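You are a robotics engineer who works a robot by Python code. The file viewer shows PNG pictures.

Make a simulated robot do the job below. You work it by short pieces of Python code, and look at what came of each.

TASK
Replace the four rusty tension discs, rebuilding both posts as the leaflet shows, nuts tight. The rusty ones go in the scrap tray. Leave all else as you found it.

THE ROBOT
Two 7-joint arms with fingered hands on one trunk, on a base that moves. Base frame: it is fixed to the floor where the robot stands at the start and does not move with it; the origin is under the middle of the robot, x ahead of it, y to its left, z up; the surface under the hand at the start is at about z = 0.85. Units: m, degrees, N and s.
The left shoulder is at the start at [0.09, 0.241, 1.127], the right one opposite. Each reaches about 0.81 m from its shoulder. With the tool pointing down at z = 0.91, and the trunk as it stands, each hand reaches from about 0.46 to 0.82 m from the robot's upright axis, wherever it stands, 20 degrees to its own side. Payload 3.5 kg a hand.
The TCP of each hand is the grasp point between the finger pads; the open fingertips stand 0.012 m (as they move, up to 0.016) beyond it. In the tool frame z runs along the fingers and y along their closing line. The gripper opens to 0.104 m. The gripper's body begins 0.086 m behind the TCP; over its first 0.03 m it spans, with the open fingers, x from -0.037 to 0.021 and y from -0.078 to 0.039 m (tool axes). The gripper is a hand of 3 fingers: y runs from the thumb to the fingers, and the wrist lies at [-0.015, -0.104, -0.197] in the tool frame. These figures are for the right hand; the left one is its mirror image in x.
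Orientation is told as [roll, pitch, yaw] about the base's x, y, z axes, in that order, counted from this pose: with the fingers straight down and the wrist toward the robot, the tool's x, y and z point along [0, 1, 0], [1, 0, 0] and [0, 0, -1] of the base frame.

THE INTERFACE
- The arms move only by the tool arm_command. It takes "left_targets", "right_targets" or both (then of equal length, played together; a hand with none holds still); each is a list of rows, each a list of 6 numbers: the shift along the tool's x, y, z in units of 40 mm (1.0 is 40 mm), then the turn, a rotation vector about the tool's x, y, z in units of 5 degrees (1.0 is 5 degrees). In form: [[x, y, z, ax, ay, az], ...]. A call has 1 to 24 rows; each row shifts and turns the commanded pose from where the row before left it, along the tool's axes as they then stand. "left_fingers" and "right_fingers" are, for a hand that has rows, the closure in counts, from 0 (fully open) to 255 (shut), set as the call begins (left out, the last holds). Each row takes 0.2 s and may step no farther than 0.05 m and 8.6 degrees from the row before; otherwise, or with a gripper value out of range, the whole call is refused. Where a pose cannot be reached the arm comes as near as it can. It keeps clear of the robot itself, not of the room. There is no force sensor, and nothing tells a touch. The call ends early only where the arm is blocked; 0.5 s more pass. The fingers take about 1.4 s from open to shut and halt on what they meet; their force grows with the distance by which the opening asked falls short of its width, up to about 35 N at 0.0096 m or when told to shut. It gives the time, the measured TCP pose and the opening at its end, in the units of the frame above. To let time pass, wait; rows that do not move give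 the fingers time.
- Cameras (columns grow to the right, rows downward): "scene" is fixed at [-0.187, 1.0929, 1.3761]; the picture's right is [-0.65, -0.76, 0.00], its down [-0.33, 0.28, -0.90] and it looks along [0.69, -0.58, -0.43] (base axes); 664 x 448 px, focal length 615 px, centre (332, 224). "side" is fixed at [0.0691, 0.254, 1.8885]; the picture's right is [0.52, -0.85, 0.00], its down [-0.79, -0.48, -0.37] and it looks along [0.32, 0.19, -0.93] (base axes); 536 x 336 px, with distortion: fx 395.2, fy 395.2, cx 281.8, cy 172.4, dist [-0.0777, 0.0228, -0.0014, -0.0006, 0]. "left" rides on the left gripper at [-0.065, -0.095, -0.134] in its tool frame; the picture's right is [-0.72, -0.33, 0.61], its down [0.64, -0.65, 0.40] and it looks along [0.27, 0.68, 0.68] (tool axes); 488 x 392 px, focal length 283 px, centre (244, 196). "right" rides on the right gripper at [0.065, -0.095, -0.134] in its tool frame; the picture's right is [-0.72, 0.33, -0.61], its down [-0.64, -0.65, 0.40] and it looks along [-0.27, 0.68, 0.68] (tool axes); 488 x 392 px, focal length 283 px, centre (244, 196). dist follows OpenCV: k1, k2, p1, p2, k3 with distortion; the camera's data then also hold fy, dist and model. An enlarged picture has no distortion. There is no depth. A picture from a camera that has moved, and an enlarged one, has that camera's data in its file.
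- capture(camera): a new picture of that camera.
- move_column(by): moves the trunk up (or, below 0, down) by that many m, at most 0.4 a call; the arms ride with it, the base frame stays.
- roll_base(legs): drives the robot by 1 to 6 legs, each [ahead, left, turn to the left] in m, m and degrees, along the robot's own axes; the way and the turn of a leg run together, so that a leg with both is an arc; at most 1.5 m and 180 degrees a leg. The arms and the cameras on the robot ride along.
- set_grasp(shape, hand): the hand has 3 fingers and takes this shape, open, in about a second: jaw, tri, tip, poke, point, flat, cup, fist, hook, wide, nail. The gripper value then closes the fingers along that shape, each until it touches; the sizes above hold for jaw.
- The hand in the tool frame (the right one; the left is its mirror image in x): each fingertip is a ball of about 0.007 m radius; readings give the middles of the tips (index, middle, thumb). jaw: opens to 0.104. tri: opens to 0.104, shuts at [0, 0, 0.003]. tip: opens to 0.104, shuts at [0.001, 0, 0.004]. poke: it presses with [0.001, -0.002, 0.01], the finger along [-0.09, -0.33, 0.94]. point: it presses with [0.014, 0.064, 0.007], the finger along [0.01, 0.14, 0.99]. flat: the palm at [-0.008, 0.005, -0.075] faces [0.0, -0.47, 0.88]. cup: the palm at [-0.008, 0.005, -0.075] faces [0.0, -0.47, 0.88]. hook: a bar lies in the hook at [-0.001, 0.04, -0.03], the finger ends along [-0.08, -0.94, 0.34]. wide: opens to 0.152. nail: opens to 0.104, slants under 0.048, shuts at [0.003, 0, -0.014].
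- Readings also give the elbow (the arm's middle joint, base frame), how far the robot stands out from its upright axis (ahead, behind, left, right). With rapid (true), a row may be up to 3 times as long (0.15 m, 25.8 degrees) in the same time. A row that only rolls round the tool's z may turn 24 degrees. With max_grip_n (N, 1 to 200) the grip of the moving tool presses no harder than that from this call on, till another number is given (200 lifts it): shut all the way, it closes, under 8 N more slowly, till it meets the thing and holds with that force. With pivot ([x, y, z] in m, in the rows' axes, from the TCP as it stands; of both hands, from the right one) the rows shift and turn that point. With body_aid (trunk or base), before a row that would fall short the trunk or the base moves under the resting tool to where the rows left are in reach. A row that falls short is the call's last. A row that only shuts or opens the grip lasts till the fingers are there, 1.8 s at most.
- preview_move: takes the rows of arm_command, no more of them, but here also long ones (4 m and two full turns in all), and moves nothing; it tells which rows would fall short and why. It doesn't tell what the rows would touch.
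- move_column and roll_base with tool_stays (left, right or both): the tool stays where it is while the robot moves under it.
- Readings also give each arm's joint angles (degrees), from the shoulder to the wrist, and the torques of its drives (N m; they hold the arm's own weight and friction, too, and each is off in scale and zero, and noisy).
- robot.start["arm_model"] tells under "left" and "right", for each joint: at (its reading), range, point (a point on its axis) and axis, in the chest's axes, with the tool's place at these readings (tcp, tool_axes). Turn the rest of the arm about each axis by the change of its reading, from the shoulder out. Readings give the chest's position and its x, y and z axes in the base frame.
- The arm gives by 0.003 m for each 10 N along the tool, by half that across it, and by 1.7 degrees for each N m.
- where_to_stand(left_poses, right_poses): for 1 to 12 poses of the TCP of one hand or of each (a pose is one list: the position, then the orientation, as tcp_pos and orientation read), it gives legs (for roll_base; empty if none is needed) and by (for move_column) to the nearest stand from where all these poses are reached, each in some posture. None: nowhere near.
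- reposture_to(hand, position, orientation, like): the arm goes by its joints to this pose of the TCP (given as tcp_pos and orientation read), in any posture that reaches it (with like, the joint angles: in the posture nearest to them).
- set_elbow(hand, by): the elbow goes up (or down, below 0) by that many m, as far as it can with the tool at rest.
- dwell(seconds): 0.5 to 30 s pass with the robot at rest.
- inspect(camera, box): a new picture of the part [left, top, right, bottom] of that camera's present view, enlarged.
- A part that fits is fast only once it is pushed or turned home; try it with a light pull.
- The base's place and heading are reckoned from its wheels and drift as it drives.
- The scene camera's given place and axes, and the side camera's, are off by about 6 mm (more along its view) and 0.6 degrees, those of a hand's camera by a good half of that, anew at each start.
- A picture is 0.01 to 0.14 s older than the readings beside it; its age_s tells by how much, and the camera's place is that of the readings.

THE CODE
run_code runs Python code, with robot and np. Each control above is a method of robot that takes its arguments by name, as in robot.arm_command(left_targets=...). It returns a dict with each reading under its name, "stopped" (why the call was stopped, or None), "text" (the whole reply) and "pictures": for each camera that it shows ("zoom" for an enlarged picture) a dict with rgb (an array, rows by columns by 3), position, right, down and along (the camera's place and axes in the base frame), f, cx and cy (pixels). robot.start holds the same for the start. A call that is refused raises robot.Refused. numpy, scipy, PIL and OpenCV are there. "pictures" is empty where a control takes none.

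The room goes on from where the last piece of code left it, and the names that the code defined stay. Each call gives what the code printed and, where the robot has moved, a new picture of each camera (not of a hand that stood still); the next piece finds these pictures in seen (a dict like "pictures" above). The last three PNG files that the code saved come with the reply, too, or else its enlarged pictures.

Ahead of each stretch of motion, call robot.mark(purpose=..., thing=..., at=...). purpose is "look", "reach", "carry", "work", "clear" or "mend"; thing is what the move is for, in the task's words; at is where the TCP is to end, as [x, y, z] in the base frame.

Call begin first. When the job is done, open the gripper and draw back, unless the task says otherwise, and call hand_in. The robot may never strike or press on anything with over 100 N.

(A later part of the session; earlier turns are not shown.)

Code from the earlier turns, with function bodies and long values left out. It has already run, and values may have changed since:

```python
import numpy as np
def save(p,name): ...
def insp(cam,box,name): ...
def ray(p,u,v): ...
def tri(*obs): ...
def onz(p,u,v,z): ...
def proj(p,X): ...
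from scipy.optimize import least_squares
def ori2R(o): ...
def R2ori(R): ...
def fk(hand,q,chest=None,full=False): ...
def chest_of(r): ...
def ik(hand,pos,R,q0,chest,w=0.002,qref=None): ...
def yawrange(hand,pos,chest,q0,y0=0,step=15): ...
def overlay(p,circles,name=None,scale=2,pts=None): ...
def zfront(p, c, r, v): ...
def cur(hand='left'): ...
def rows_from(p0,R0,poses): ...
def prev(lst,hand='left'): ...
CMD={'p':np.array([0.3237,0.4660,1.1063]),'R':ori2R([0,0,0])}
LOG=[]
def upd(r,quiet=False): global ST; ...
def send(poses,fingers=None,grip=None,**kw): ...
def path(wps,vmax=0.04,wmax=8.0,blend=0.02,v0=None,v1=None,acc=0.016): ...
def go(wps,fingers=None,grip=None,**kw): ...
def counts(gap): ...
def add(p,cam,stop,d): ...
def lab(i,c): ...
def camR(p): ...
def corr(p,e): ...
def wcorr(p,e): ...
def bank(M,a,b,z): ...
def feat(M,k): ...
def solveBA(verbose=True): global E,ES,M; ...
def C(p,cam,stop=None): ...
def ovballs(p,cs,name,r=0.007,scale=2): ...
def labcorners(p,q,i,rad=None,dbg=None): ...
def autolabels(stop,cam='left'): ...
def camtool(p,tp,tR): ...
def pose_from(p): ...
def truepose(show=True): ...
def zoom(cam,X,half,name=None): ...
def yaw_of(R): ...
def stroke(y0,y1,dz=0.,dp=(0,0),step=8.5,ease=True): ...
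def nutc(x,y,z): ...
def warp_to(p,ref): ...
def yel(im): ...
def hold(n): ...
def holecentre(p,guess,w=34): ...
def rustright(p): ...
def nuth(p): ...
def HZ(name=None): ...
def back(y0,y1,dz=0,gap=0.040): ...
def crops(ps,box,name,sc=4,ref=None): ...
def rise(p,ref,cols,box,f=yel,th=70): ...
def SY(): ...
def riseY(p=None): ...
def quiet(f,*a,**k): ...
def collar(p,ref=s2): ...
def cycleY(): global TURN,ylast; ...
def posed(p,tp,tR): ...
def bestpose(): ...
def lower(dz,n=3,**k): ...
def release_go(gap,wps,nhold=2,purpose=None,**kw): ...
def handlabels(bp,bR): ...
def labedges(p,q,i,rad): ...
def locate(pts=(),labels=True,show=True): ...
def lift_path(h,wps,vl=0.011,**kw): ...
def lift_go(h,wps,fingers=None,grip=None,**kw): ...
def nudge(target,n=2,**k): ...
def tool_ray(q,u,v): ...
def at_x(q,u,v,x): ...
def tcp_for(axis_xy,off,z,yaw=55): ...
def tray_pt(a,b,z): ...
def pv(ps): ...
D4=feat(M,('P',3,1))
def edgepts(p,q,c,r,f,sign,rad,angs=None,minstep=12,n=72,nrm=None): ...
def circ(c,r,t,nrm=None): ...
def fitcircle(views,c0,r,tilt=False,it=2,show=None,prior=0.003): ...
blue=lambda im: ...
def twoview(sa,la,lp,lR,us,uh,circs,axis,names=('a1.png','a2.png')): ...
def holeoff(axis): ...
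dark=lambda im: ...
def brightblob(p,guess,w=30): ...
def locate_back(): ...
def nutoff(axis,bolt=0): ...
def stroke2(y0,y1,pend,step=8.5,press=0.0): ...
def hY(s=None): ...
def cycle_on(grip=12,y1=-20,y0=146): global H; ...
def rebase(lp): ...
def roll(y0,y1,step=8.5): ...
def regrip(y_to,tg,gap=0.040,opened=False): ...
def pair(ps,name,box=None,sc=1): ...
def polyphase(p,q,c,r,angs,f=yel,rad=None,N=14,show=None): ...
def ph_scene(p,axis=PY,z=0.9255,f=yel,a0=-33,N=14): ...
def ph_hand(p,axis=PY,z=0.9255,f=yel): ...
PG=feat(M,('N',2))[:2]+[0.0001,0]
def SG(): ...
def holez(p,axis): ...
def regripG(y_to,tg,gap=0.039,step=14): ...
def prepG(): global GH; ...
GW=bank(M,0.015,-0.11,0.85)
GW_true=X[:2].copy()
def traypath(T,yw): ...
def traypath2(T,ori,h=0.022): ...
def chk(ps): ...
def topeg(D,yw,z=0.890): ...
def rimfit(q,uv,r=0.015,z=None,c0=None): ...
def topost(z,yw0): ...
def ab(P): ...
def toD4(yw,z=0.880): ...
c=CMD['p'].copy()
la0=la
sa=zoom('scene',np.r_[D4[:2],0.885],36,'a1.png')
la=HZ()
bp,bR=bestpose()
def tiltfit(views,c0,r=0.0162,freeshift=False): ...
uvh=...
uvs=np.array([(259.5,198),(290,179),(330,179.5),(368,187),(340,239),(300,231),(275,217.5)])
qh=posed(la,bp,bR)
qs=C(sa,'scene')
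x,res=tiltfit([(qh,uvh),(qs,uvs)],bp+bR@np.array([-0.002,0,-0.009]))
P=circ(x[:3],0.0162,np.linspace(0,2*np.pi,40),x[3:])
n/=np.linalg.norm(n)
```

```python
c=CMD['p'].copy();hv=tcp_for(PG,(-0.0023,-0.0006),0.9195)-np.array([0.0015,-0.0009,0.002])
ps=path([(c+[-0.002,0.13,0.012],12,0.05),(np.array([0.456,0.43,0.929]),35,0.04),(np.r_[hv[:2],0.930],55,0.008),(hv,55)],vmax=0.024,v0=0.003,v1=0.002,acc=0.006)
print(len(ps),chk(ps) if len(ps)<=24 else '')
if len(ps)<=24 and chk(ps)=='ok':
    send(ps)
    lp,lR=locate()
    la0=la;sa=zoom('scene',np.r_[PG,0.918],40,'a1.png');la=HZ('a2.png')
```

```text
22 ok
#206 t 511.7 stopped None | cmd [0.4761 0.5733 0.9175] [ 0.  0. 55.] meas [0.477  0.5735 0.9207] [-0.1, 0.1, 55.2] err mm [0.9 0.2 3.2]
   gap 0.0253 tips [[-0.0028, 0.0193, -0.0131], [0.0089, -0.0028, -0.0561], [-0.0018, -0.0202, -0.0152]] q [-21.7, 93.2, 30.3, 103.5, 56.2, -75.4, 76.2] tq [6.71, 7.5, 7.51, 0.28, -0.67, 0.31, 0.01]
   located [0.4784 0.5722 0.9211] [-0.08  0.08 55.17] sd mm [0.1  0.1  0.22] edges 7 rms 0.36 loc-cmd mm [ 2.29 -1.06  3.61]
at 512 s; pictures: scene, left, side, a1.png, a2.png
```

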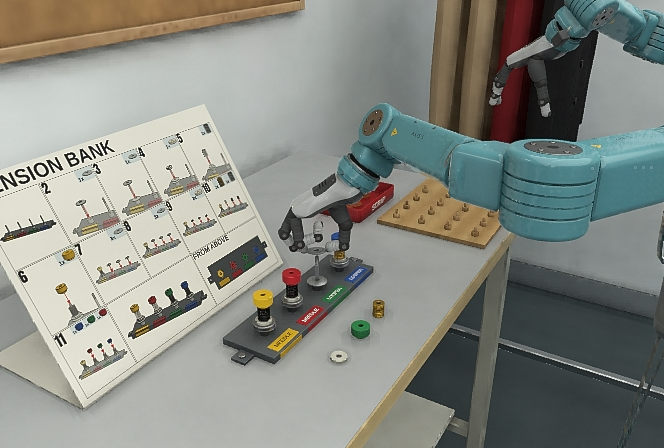

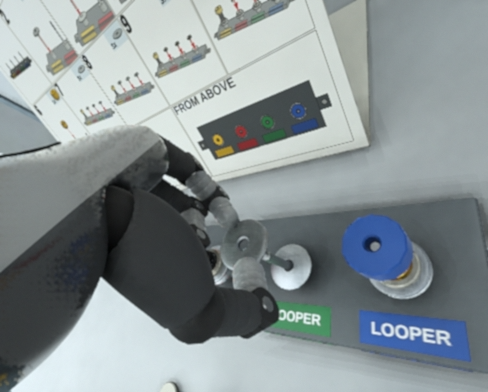

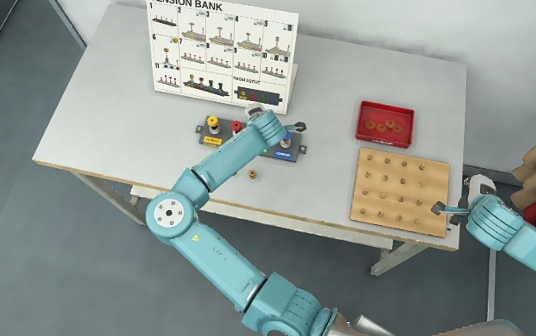

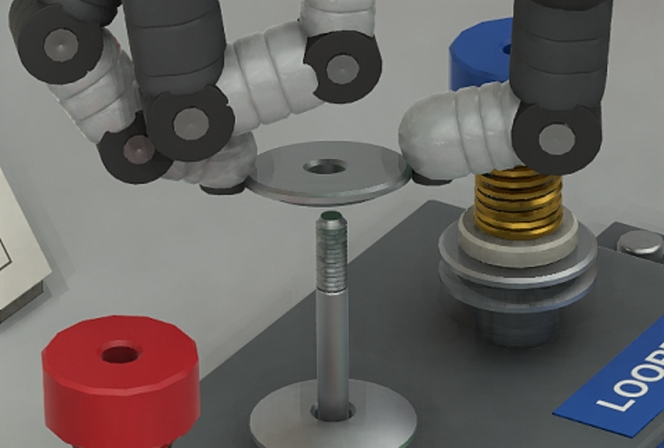

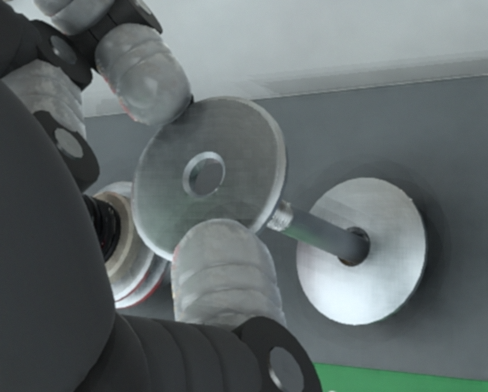

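```python
X=twoview(sa,la,lp,lR,(325.5,166),(204,174.5),[(0,0.0043),(-0.001,0.016)],PG)
HOLE_N=lR.T@(X-lp)
```

```text
centre [0.4803 0.5709 0.9307] miss mm 0.04 tool [-2.37 -0.02 -9.57] off axis mm [1.17 0.29]
at 512 s; pictures: a1.png, a2.png
```

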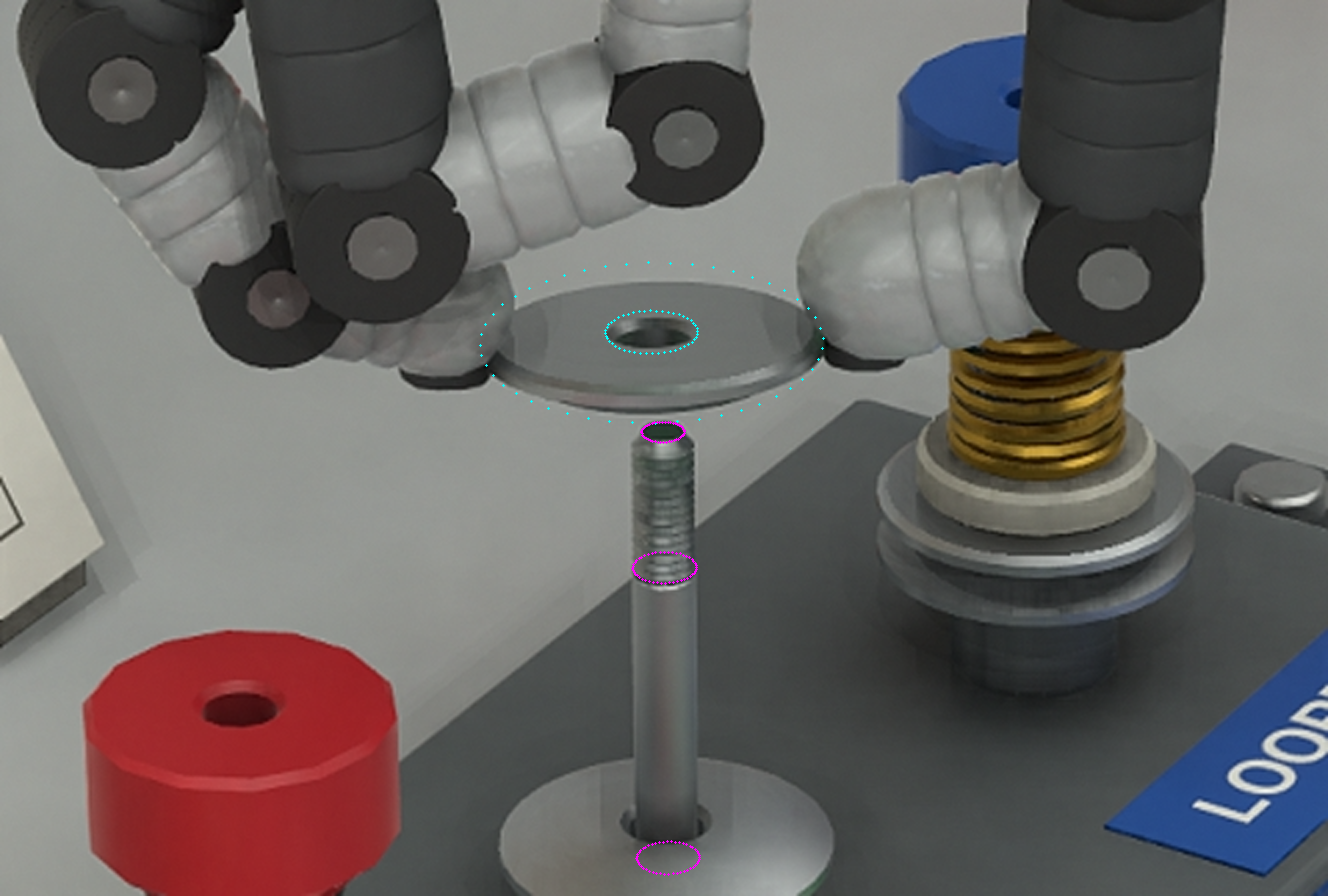

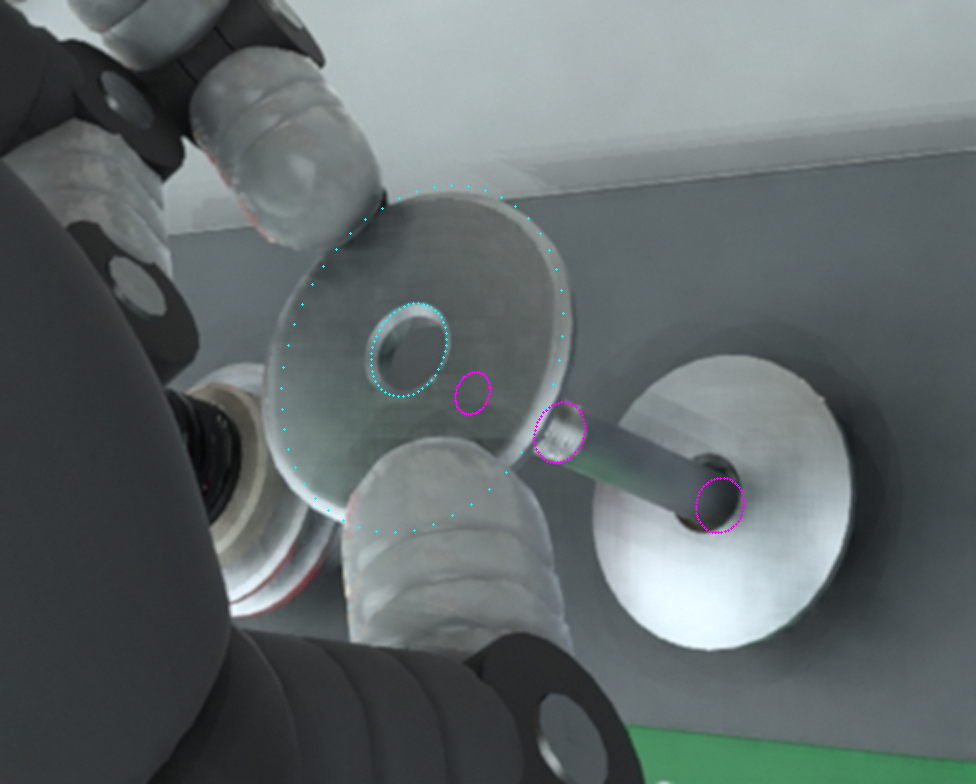

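```python
c=CMD['p'].copy()
send([(c+[-0.0010,0.0,-z],CMD['R']) for z in (0.002,0.0045,0.007,0.010,0.013,0.0155)])
lp,lR=locate();X=lp+lR@HOLE_N;print('hole',X,np.round((X[:2]-PG)*1000,2))
sa=zoom('scene',np.r_[PG,0.91],40,'a1.png');la=HZ('a2.png')
```

```text
#207 t 513.4 stopped None | cmd [0.4751 0.5733 0.902 ] [ 0.  0. 55.] meas [0.476  0.5728 0.9051] [-0.1, 0.1, 55.2] err mm [ 0.9 -0.5  3.1]
   gap 0.0253 tips [[-0.0028, 0.0193, -0.0131], [0.0089, -0.0028, -0.0561], [-0.0018, -0.0202, -0.0152]] q [-23.2, 93.1, 28.8, 103.7, 54.9, -73.1, 78.1] tq [6.71, 8.2, 7.58, -0.61, -0.64, 0.29, -0.03]
   located [0.4772 0.5718 0.9045] [-0.13  0.07 55.15] sd mm [0.08 0.08 0.2 ] edges 7 rms 0.37 loc-cmd mm [ 2.08 -1.47  2.47]
hole [0.4791 0.5705 0.914 ] [-0.04 -0.11]
at 513 s; pictures: scene, left, side, a1.png, a2.png
```

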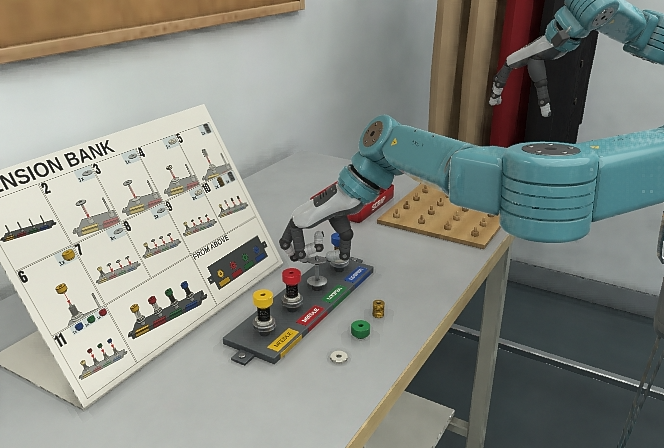

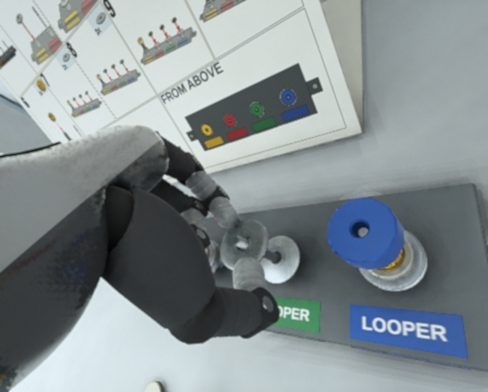

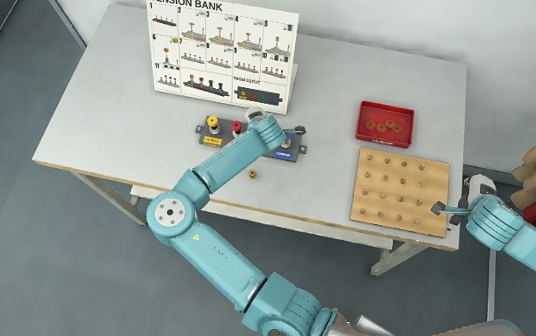

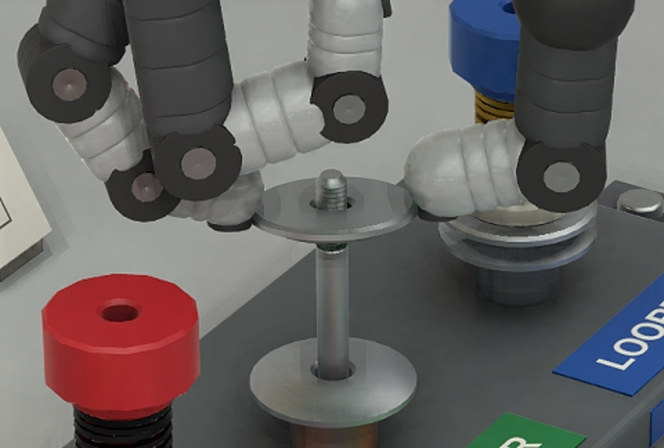

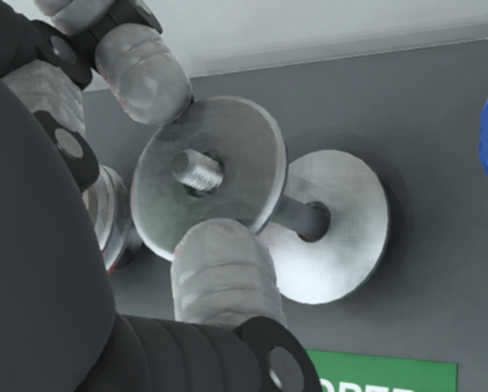

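```python
c=CMD['p'].copy();H=0.0312
send([(c+[-0.0004*(z>0.012),0.0002*(z>0.012),-z],CMD['R']) for z in (0.003,0.010,0.018,0.025,0.0295,H)])
lp,lR=locate();X=lp+lR@HOLE_N;print('hole',X,np.round((X[:2]-PG)*1000,2))
if X[2]<0.8833:
    robot.mark(purpose='clear',thing='new disc, dome down',at=[float(x) for x in CMD['p']])
    send(hold(2),fingers=counts(0.038))
    lp,lR=locate();print('axis in tool mm',np.round(lR.T@(np.r_[PG,0.8813]-lp)*1000,2))
sa=zoom('scene',np.r_[PG,0.89],40,'a1.png');la=HZ('a2.png')
for i in range(79,100):print(i,LOG[i]['t'],np.round(LOG[i]['cp'],4),round(yaw_of(LOG[i]['cR']),1),LOG[i]['gap'],np.round(LOG[i]['loc'][0],4) if 'loc' in LOG[i] else None)
```

```text
#208 t 514.8 stopped None | cmd [0.4747 0.5735 0.8708] [ 0.  0. 55.] meas [0.4753 0.573  0.8739] [-0.1, 0.0, 55.2] err mm [ 0.6 -0.5  3.1]
   gap 0.0253 tips [[-0.0028, 0.0193, -0.0131], [0.0089, -0.0028, -0.0561], [-0.0018, -0.0202, -0.0152]] q [-26.7, 94.5, 25.8, 103.2, 52.9, -68.0, 82.5] tq [6.49, 7.18, 6.79, -0.12, -0.33, -0.13, -0.15]
   located [0.4767 0.5719 0.8741] [-0.1   0.07 55.13] sd mm [0.04 0.06 0.17] edges 7 rms 0.36 loc-cmd mm [ 2.   -1.58  3.28]
hole [0.4786 0.5706 0.8837] [-0.52 -0.02]
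79 194.1 [0.311  0.711  0.8939] 55.0 0.0395 None
80 195.0 [0.311  0.711  0.8939] 55.0 0.091 [0.3123 0.7107 0.8959]
81 200.3 [0.3109 0.7109 0.843 ] 55.0 0.034 [0.3128 0.7097 0.8442]
82 202.1 [0.3101 0.7115 0.8432] 55.0 0.0169 None
83 202.9 [0.3101 0.7115 0.8522] 55.0 0.0168 [0.3112 0.7111 0.8535]
84 205.6 [0.4302 0.7059 0.9173] 55.0 0.0168 [0.4313 0.705  0.9194]
85 207.0 [0.4302 0.7059 0.9013] 55.0 0.0168 [0.4315 0.705  0.903 ]
86 208.5 [0.4299 0.7061 0.8753] 55.0 0.0163 [0.4311 0.7062 0.8776]
87 209.8 [0.4299 0.7061 0.8753] 55.0 0.0345 None
88 212.5 [0.3572 0.5905 0.903 ] 55.0 0.0346 None
89 213.4 [0.3572 0.5905 0.903 ] 55.0 0.094 [0.3593 0.5897 0.9058]
90 216.0 [0.3561 0.59   0.8658] 55.0 0.0306 [0.3587 0.5889 0.8681]
91 217.2 [0.3561 0.59   0.8658] 55.0 0.0127 None
92 219.9 [0.4309 0.7031 0.9398] 55.0 0.0128 [0.433  0.7022 0.9429]
93 221.4 [0.4304 0.703  0.9238] 55.0 0.0128 [0.4321 0.7022 0.9252]
94 222.8 [0.4304 0.703  0.9024] 55.0 0.0115 [0.432  0.7025 0.905 ]
95 224.2 [0.4304 0.703  0.9024] 55.0 0.0382 None
96 226.4 [0.3327 0.6522 0.8632] 55.0 0.0384 [0.3347 0.6525 0.8656]
97 228.2 [0.3326 0.6516 0.8632] 55.0 0.0198 [0.3355 0.6519 0.8654]
98 231.9 [0.4324 0.7031 0.9382] 144.0 0.0205 [0.434  0.7039 0.9397]
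99 232.4 [0.432  0.7019 0.936 ] 144.0 0.0205 [0.434  0.7026 0.9379]
at 515 s; pictures: scene, left, side, a1.png, a2.png
```

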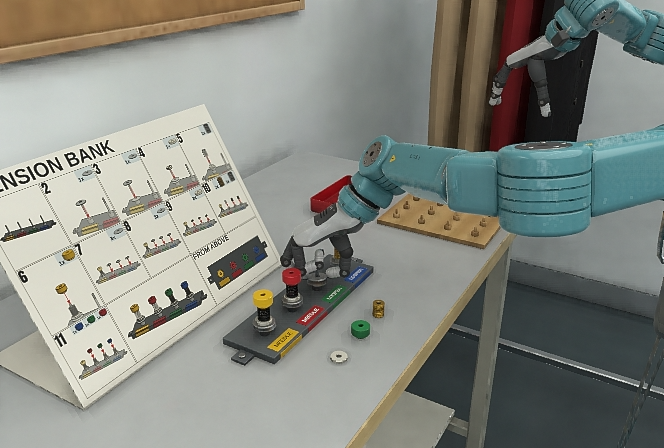

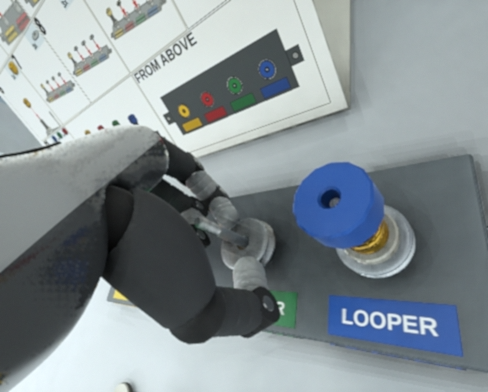

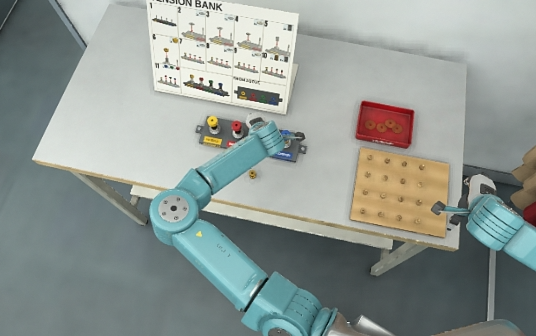

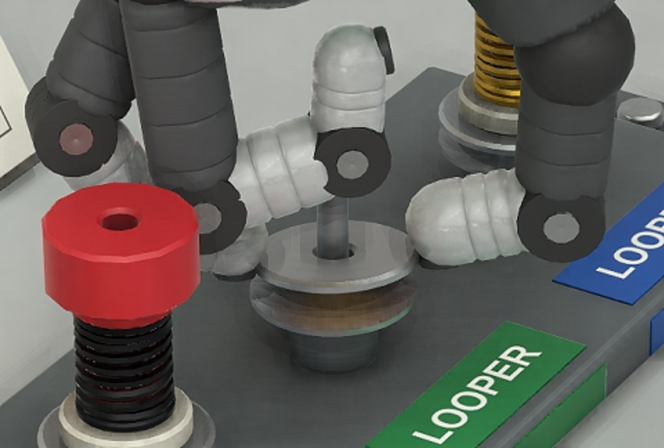

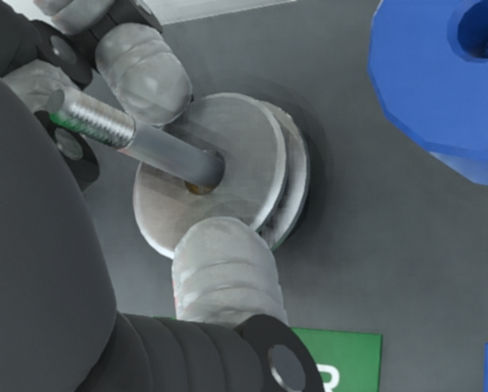

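```python
robot.mark(purpose='clear',thing='new disc, dome down',at=[float(x) for x in CMD['p']])
send(hold(2),fingers=counts(0.038))
lp,lR=locate();print('axis in tool mm',np.round(lR.T@(np.r_[PG,0.8813]-lp)*1000,2))
sa=zoom('scene',np.r_[PG,0.89],40);la=HZ()
overlay(C(sa,'scene'),[(*PG,0.8813,0.016),(*PG,0.8753,0.016,(255,0,255))],'a1.png');overlay(posed(la,lp,lR),[(*PG,0.8813,0.016),(*PG,0.8753,0.016,(255,0,255))],'a2.png');
```

```text
#209 t 516.3 stopped None | cmd [0.4747 0.5735 0.8708] [ 0.  0. 55.] meas [0.4756 0.5723 0.8739] [-0.1, 0.1, 55.2] err mm [ 0.9 -1.2  3.1]
   gap 0.0379 tips [[-0.0011, 0.0258, -0.0135], [0.0091, -0.0035, -0.0476], [-0.0013, -0.0267, -0.0153]] q [-26.8, 94.4, 25.8, 103.2, 52.8, -68.0, 82.6] tq [7.53, 7.24, 7.45, -0.34, -0.53, 0.14, -0.07]
   located [0.4762 0.5716 0.8735] [-0.07  0.09 55.13] sd mm [0.07 0.06 0.17] edges 6 rms 0.29 loc-cmd mm [ 1.46 -1.95  2.73]
axis in tool mm [-3.01  0.9  -7.76]
at 516 s; pictures: scene, left, side, a1.png, a2.png
```

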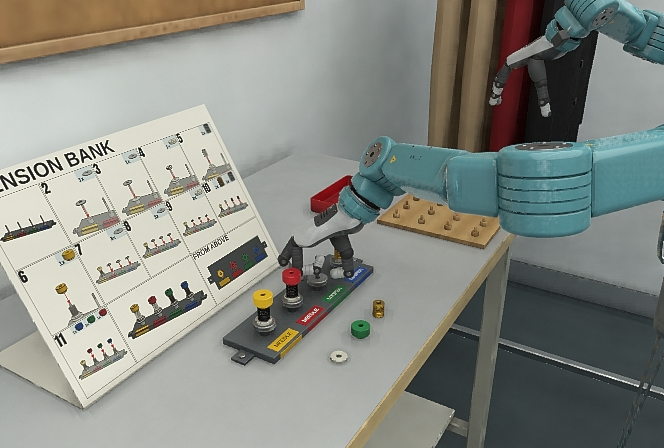

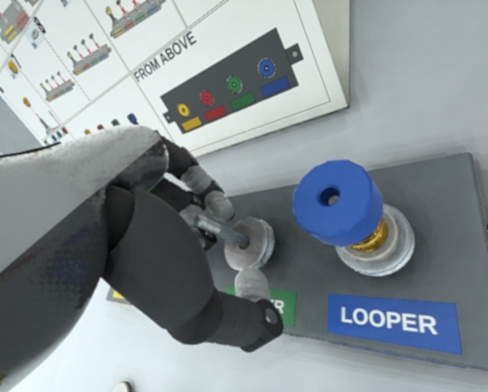

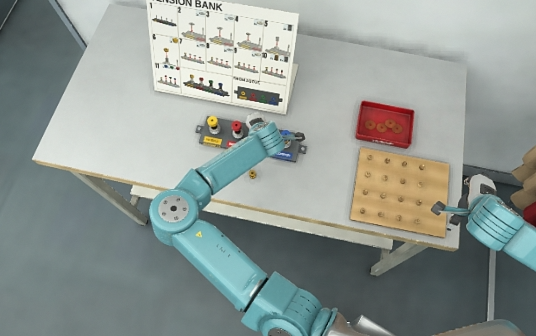

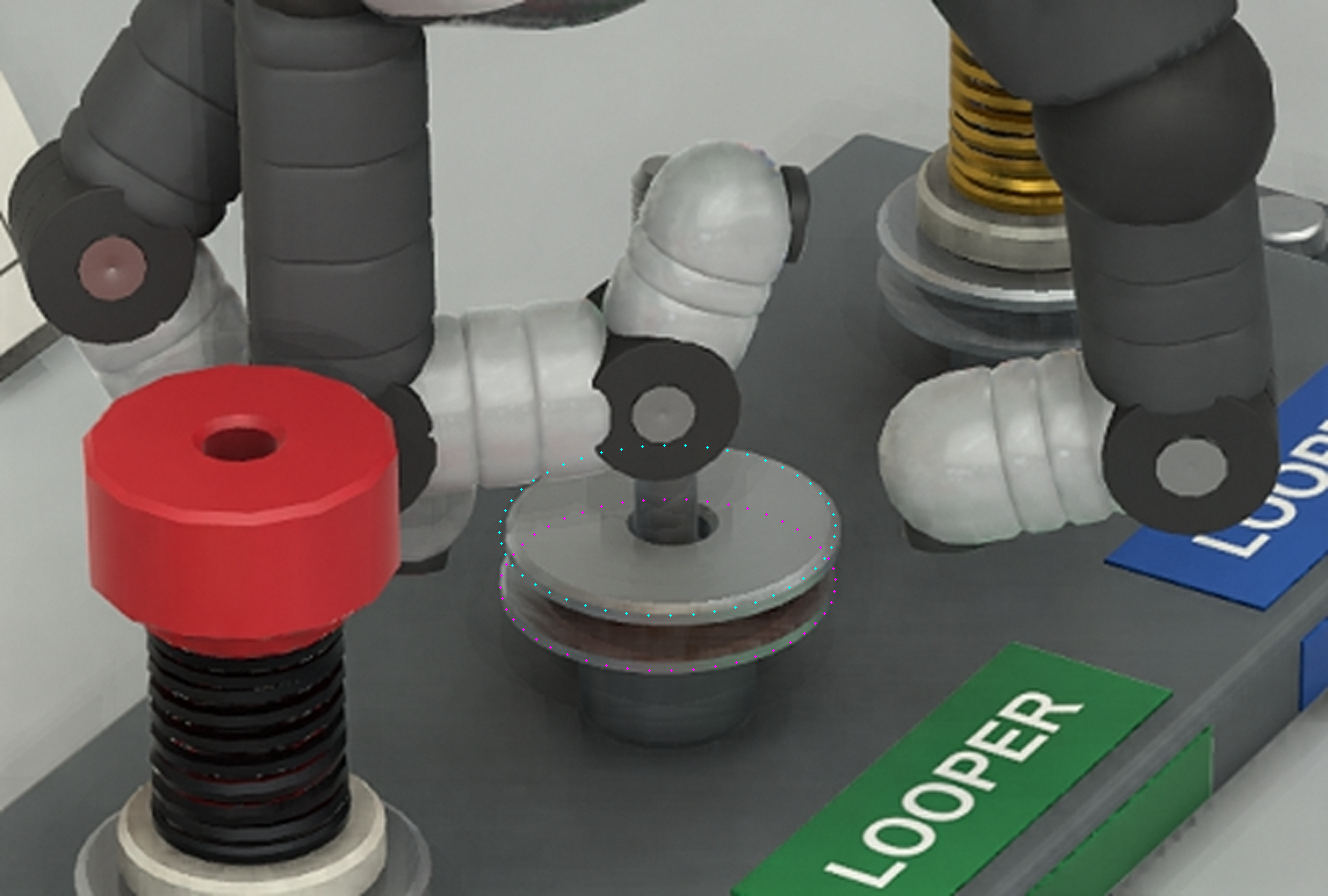

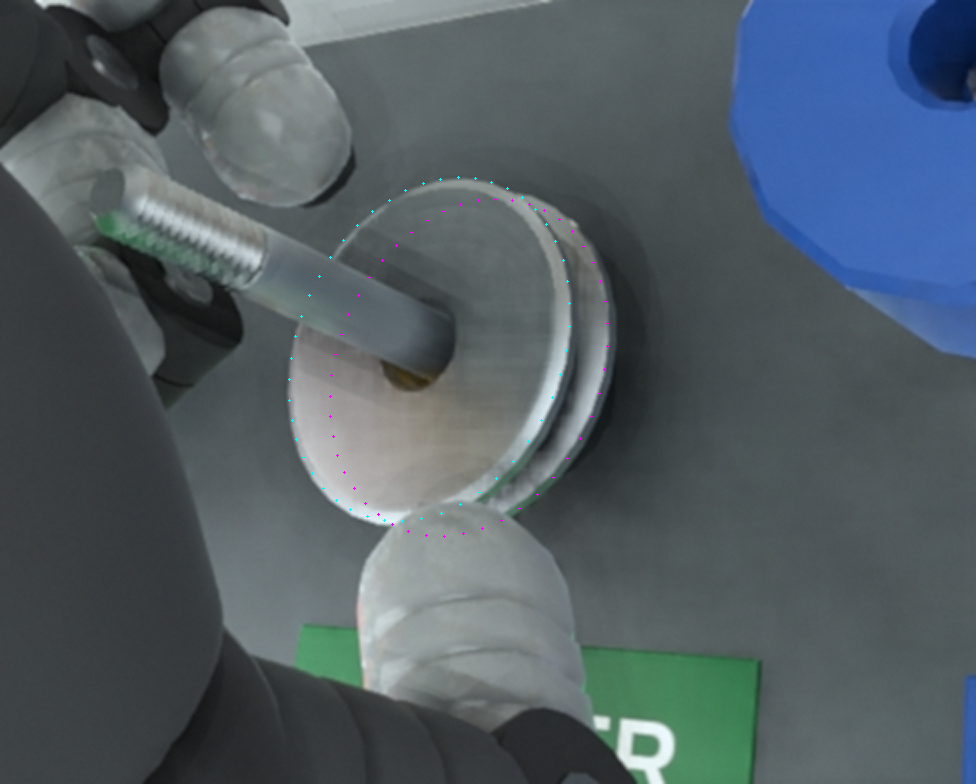

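```python
wt=tcp_for(GW_true,(-0.0025,-0.0003),0.8448)
robot.mark(purpose='reach',thing='white washer of the green post',at=[float(x) for x in wt])
c=CMD['p'].copy();hv=wt-np.array([0.0005,-0.0018,0.0016])
ps=[(c+[0.0003,0.0,h],CMD['R']) for h in (0.003,0.012,0.025,0.040,0.054)]
CMD['p']=ps[-1][0]
try: ps+=path([(CMD['p']+[-0.012,0.003,0.02],55,0.012),(np.r_[c[:2]+(hv[:2]-c[:2])*0.66,0.943],55,0.03),(np.r_[hv[:2],0.89],55,0.028),(hv,55)],vmax=0.032,v0=0.014,v1=0.002)
finally: CMD['p']=c
print(len(ps),chk(ps));send(ps,fingers=counts(0.0345))
lp,lR=locate();print('washer in tool mm',np.round(lR.T@(np.r_[GW_true,0.8544]-lp)*1000,2))
sa=zoom('scene',np.r_[GW[:2],0.86],40,'a1.png');la=HZ();overlay(posed(la,lp,lR),[(*GW_true,0.8544,0.011)],'a2.png');save(SG(),'a3.png')
```

```text
15 ok
#210 t 519.7 stopped None | cmd [0.3298 0.6537 0.8432] [ 0.  0. 55.] meas [0.3308 0.6513 0.8451] [-0.1, 0.1, 55.2] err mm [ 1.  -2.4  1.9]
   gap 0.0343 tips [[-0.0017, 0.0241, -0.0137], [0.0088, -0.0042, -0.0468], [-0.0013, -0.0244, -0.0153]] q [-26.7, 51.3, 52.7, 109.3, 39.3, -77.8, 41.8] tq [1.42, 7.04, 6.69, 3.4, -0.42, 0.55, -0.03]
   located [0.3311 0.6515 0.8439] [-0.03  0.18 55.15] sd mm [0.09 0.09 0.15] edges 10 rms 0.42 loc-cmd mm [ 1.29 -2.23  0.67]
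washer in tool mm [ -1.61  -0.44 -10.53]
at 520 s; pictures: scene, left, side, a1.png, a2.png, a3.png
```

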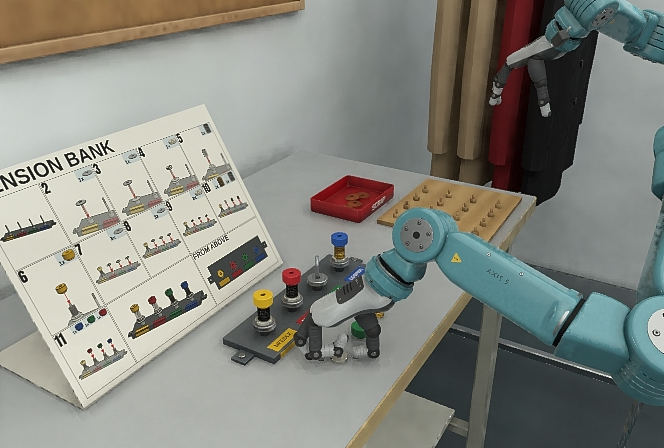

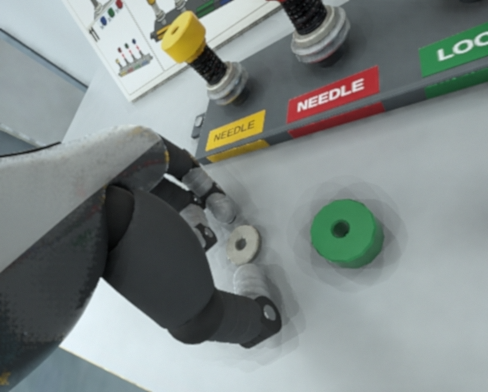

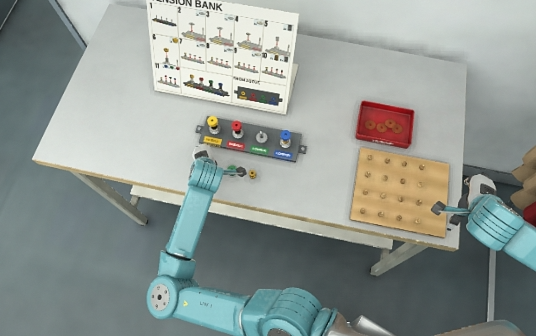

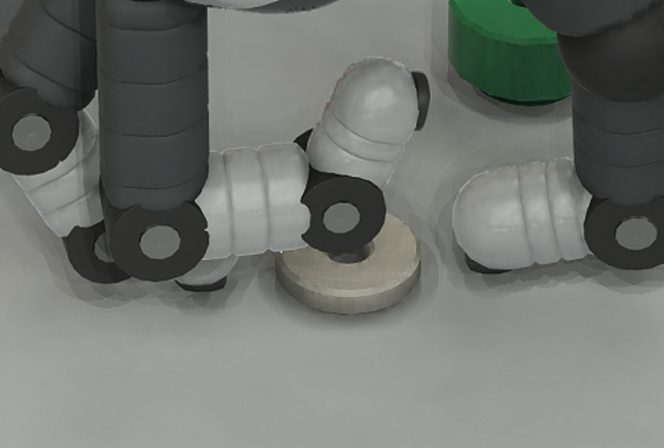

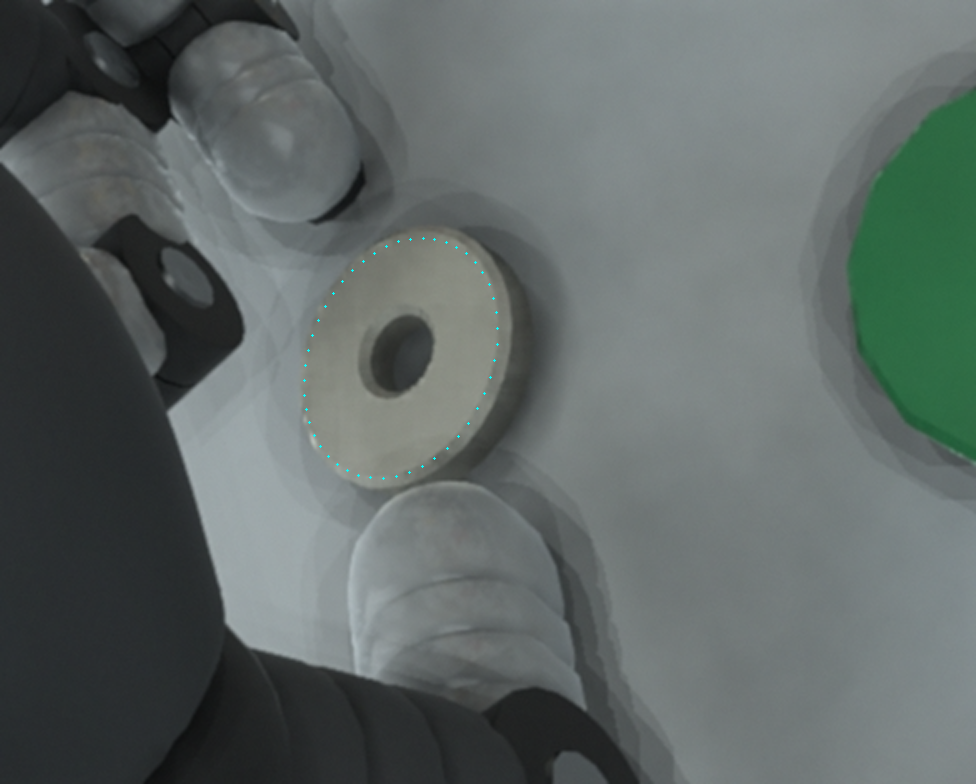

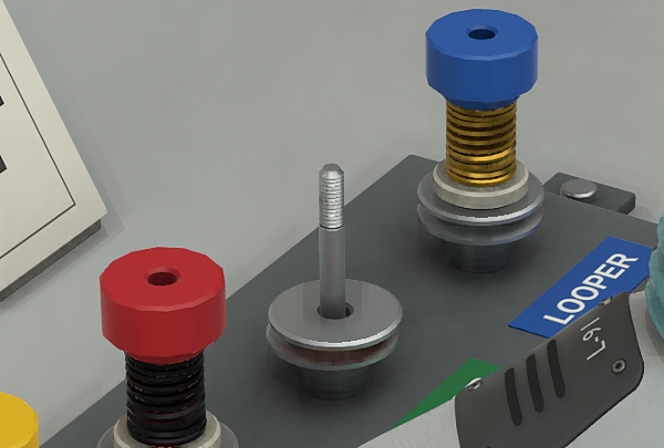

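```python
d=np.array([-0.0007,0.0005,0.0003])
send([(CMD['p']+d,CMD['R'])]*5,fingers=255,grip=5)
la0=HZ()
robot.mark(purpose='carry',thing='white washer of the green post',at=[float(x) for x in tcp_for(PG,(-0.0025,-0.0003),0.877)])
c=CMD['p'].copy()
send([(c+[0,0,z],CMD['R']) for z in (0.003,0.009)])
lp,lR=locate()
sa=zoom('scene',np.r_[GW[:2],0.865],40,'a1.png');la=HZ();pair([la0,la],'a2.png',sc=1.4)
```

```text
#211 t 521.8 stopped None | cmd [0.3291 0.6542 0.8435] [ 0.  0. 55.] meas [0.3297 0.6519 0.8446] [-0.1, 0.0, 55.2] err mm [ 0.6 -2.3  1.1]
   gap 0.0173 tips [[-0.0027, 0.0151, -0.0132], [0.0095, -0.003, -0.0553], [-0.0028, -0.0175, -0.0153]] q [-26.8, 51.2, 53.0, 109.3, 39.3, -77.8, 41.6] tq [1.09, 7.06, 5.94, 3.24, -0.25, 0.33, -0.05]
#212 t 522.6 stopped None | cmd [0.3291 0.6542 0.8525] [ 0.  0. 55.] meas [0.3303 0.651  0.8569] [-0.1, 0.1, 55.2] err mm [ 1.2 -3.2  4.4]
   gap 0.0172 tips [[-0.0027, 0.0151, -0.0132], [0.0083, -0.0036, -0.0575], [-0.0028, -0.0175, -0.0153]] q [-26.7, 51.8, 54.2, 109.9, 40.1, -79.5, 41.4] tq [1.82, 8.08, 7.14, 3.83, -0.35, 0.38, -0.07]
   located [0.3308 0.6513 0.8544] [-0.04  0.14 55.15] sd mm [0.09 0.1  0.16] edges 10 rms 0.37 loc-cmd mm [ 1.73 -2.9   1.91]
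at 523 s; pictures: scene, left, side, a1.png, a2.png
```

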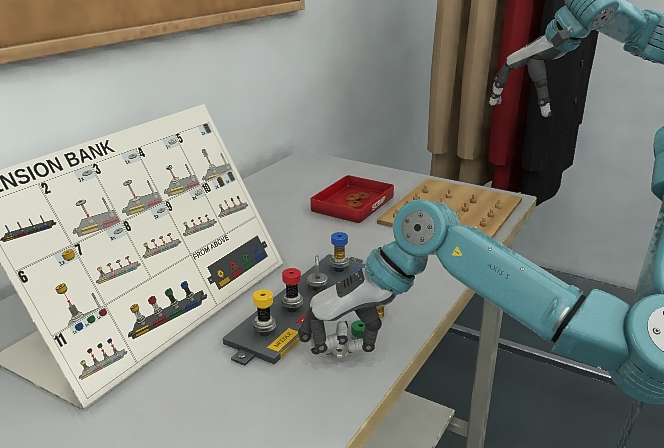

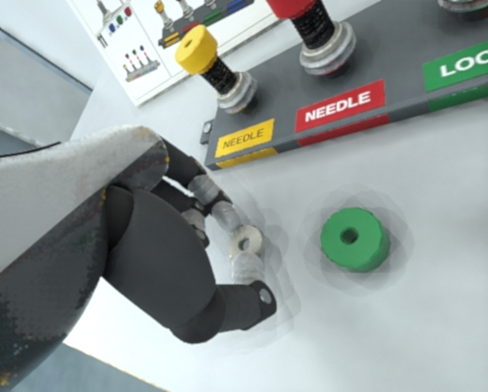

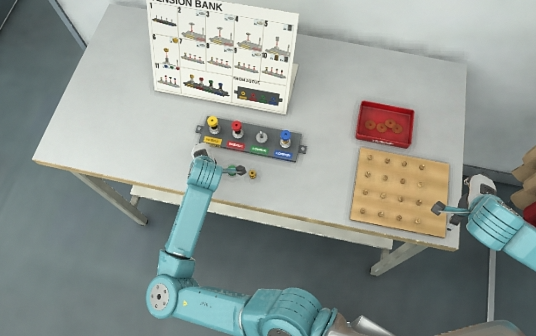

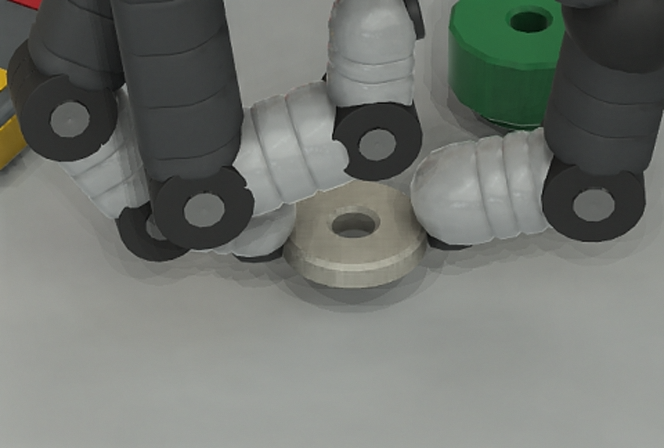

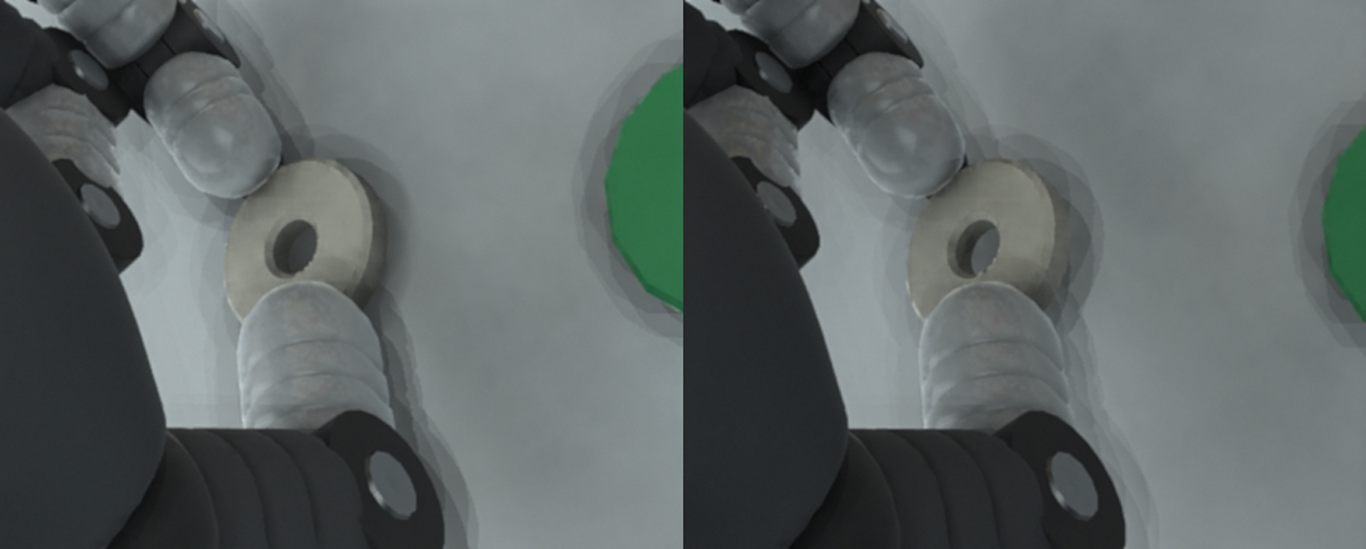

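```python
c=CMD['p'].copy();hv=tcp_for(PG,(-0.0026,-0.0006),0.9198)-np.array([0.0020,-0.0015,0.002])
ps=path([(c+[0.004,-0.002,0.04],55,0.02),(np.r_[c[:2]+(hv[:2]-c[:2])*0.34,0.938],55,0.03),(np.r_[hv[:2],0.938],55,0.014),(hv,55)],vmax=0.024,v0=0.004,v1=0.002,acc=0.008)
print(len(ps),chk(ps));send(ps)
lp,lR=locate()
sa=zoom('scene',np.r_[PG,0.918],40,'a1.png');la=HZ('a2.png')
```

```text
13 ok
#213 t 525.6 stopped None | cmd [0.4754 0.5741 0.9178] [ 0.  0. 55.] meas [0.4757 0.5725 0.9216] [-0.1, 0.1, 55.2] err mm [ 0.3 -1.6  3.8]
   gap 0.0172 tips [[-0.0027, 0.0151, -0.0132], [0.0083, -0.0036, -0.0575], [-0.0028, -0.0175, -0.0153]] q [-22.3, 92.7, 30.8, 103.7, 55.8, -75.6, 76.1] tq [7.11, 7.27, 7.52, -0.42, -0.62, 0.19, -0.17]
   located [0.4764 0.5726 0.9216] [-0.13  0.13 55.18] sd mm [0.1  0.1  0.22] edges 7 rms 0.38 loc-cmd mm [ 1.06 -1.5   3.79]
at 526 s; pictures: scene, left, side, a1.png, a2.png
```

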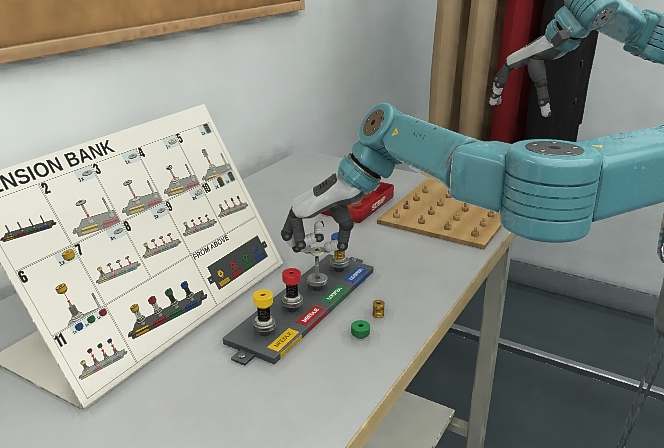

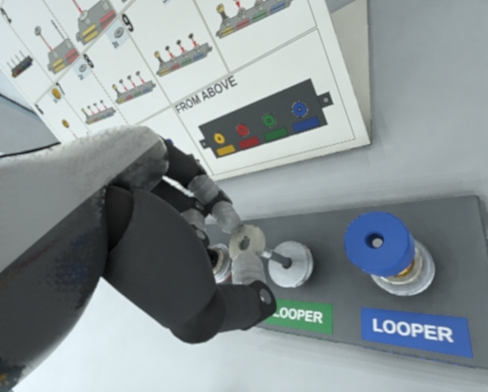

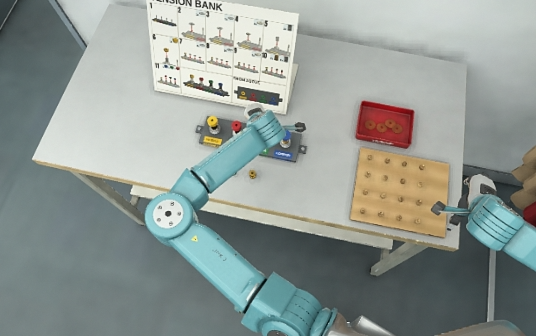

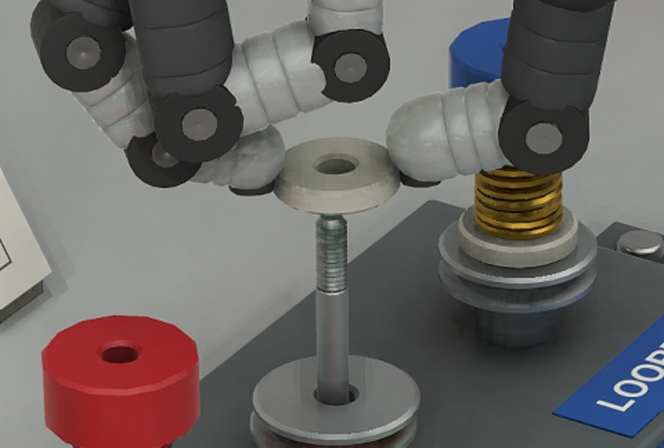

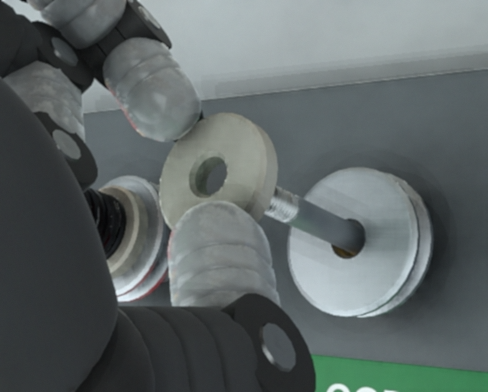

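```python
X=twoview(sa,la,lp,lR,(337,163),(208.5,177),[(0,0.0043),(0,0.011)],PG)
HOLE_N=lR.T@(X-lp)
```

```text
centre [0.4783 0.5696 0.9317] miss mm 0.14 tool [ -3.25  -1.36 -10.05] off axis mm [-0.84 -0.95]
at 526 s; pictures: a1.png, a2.png
```

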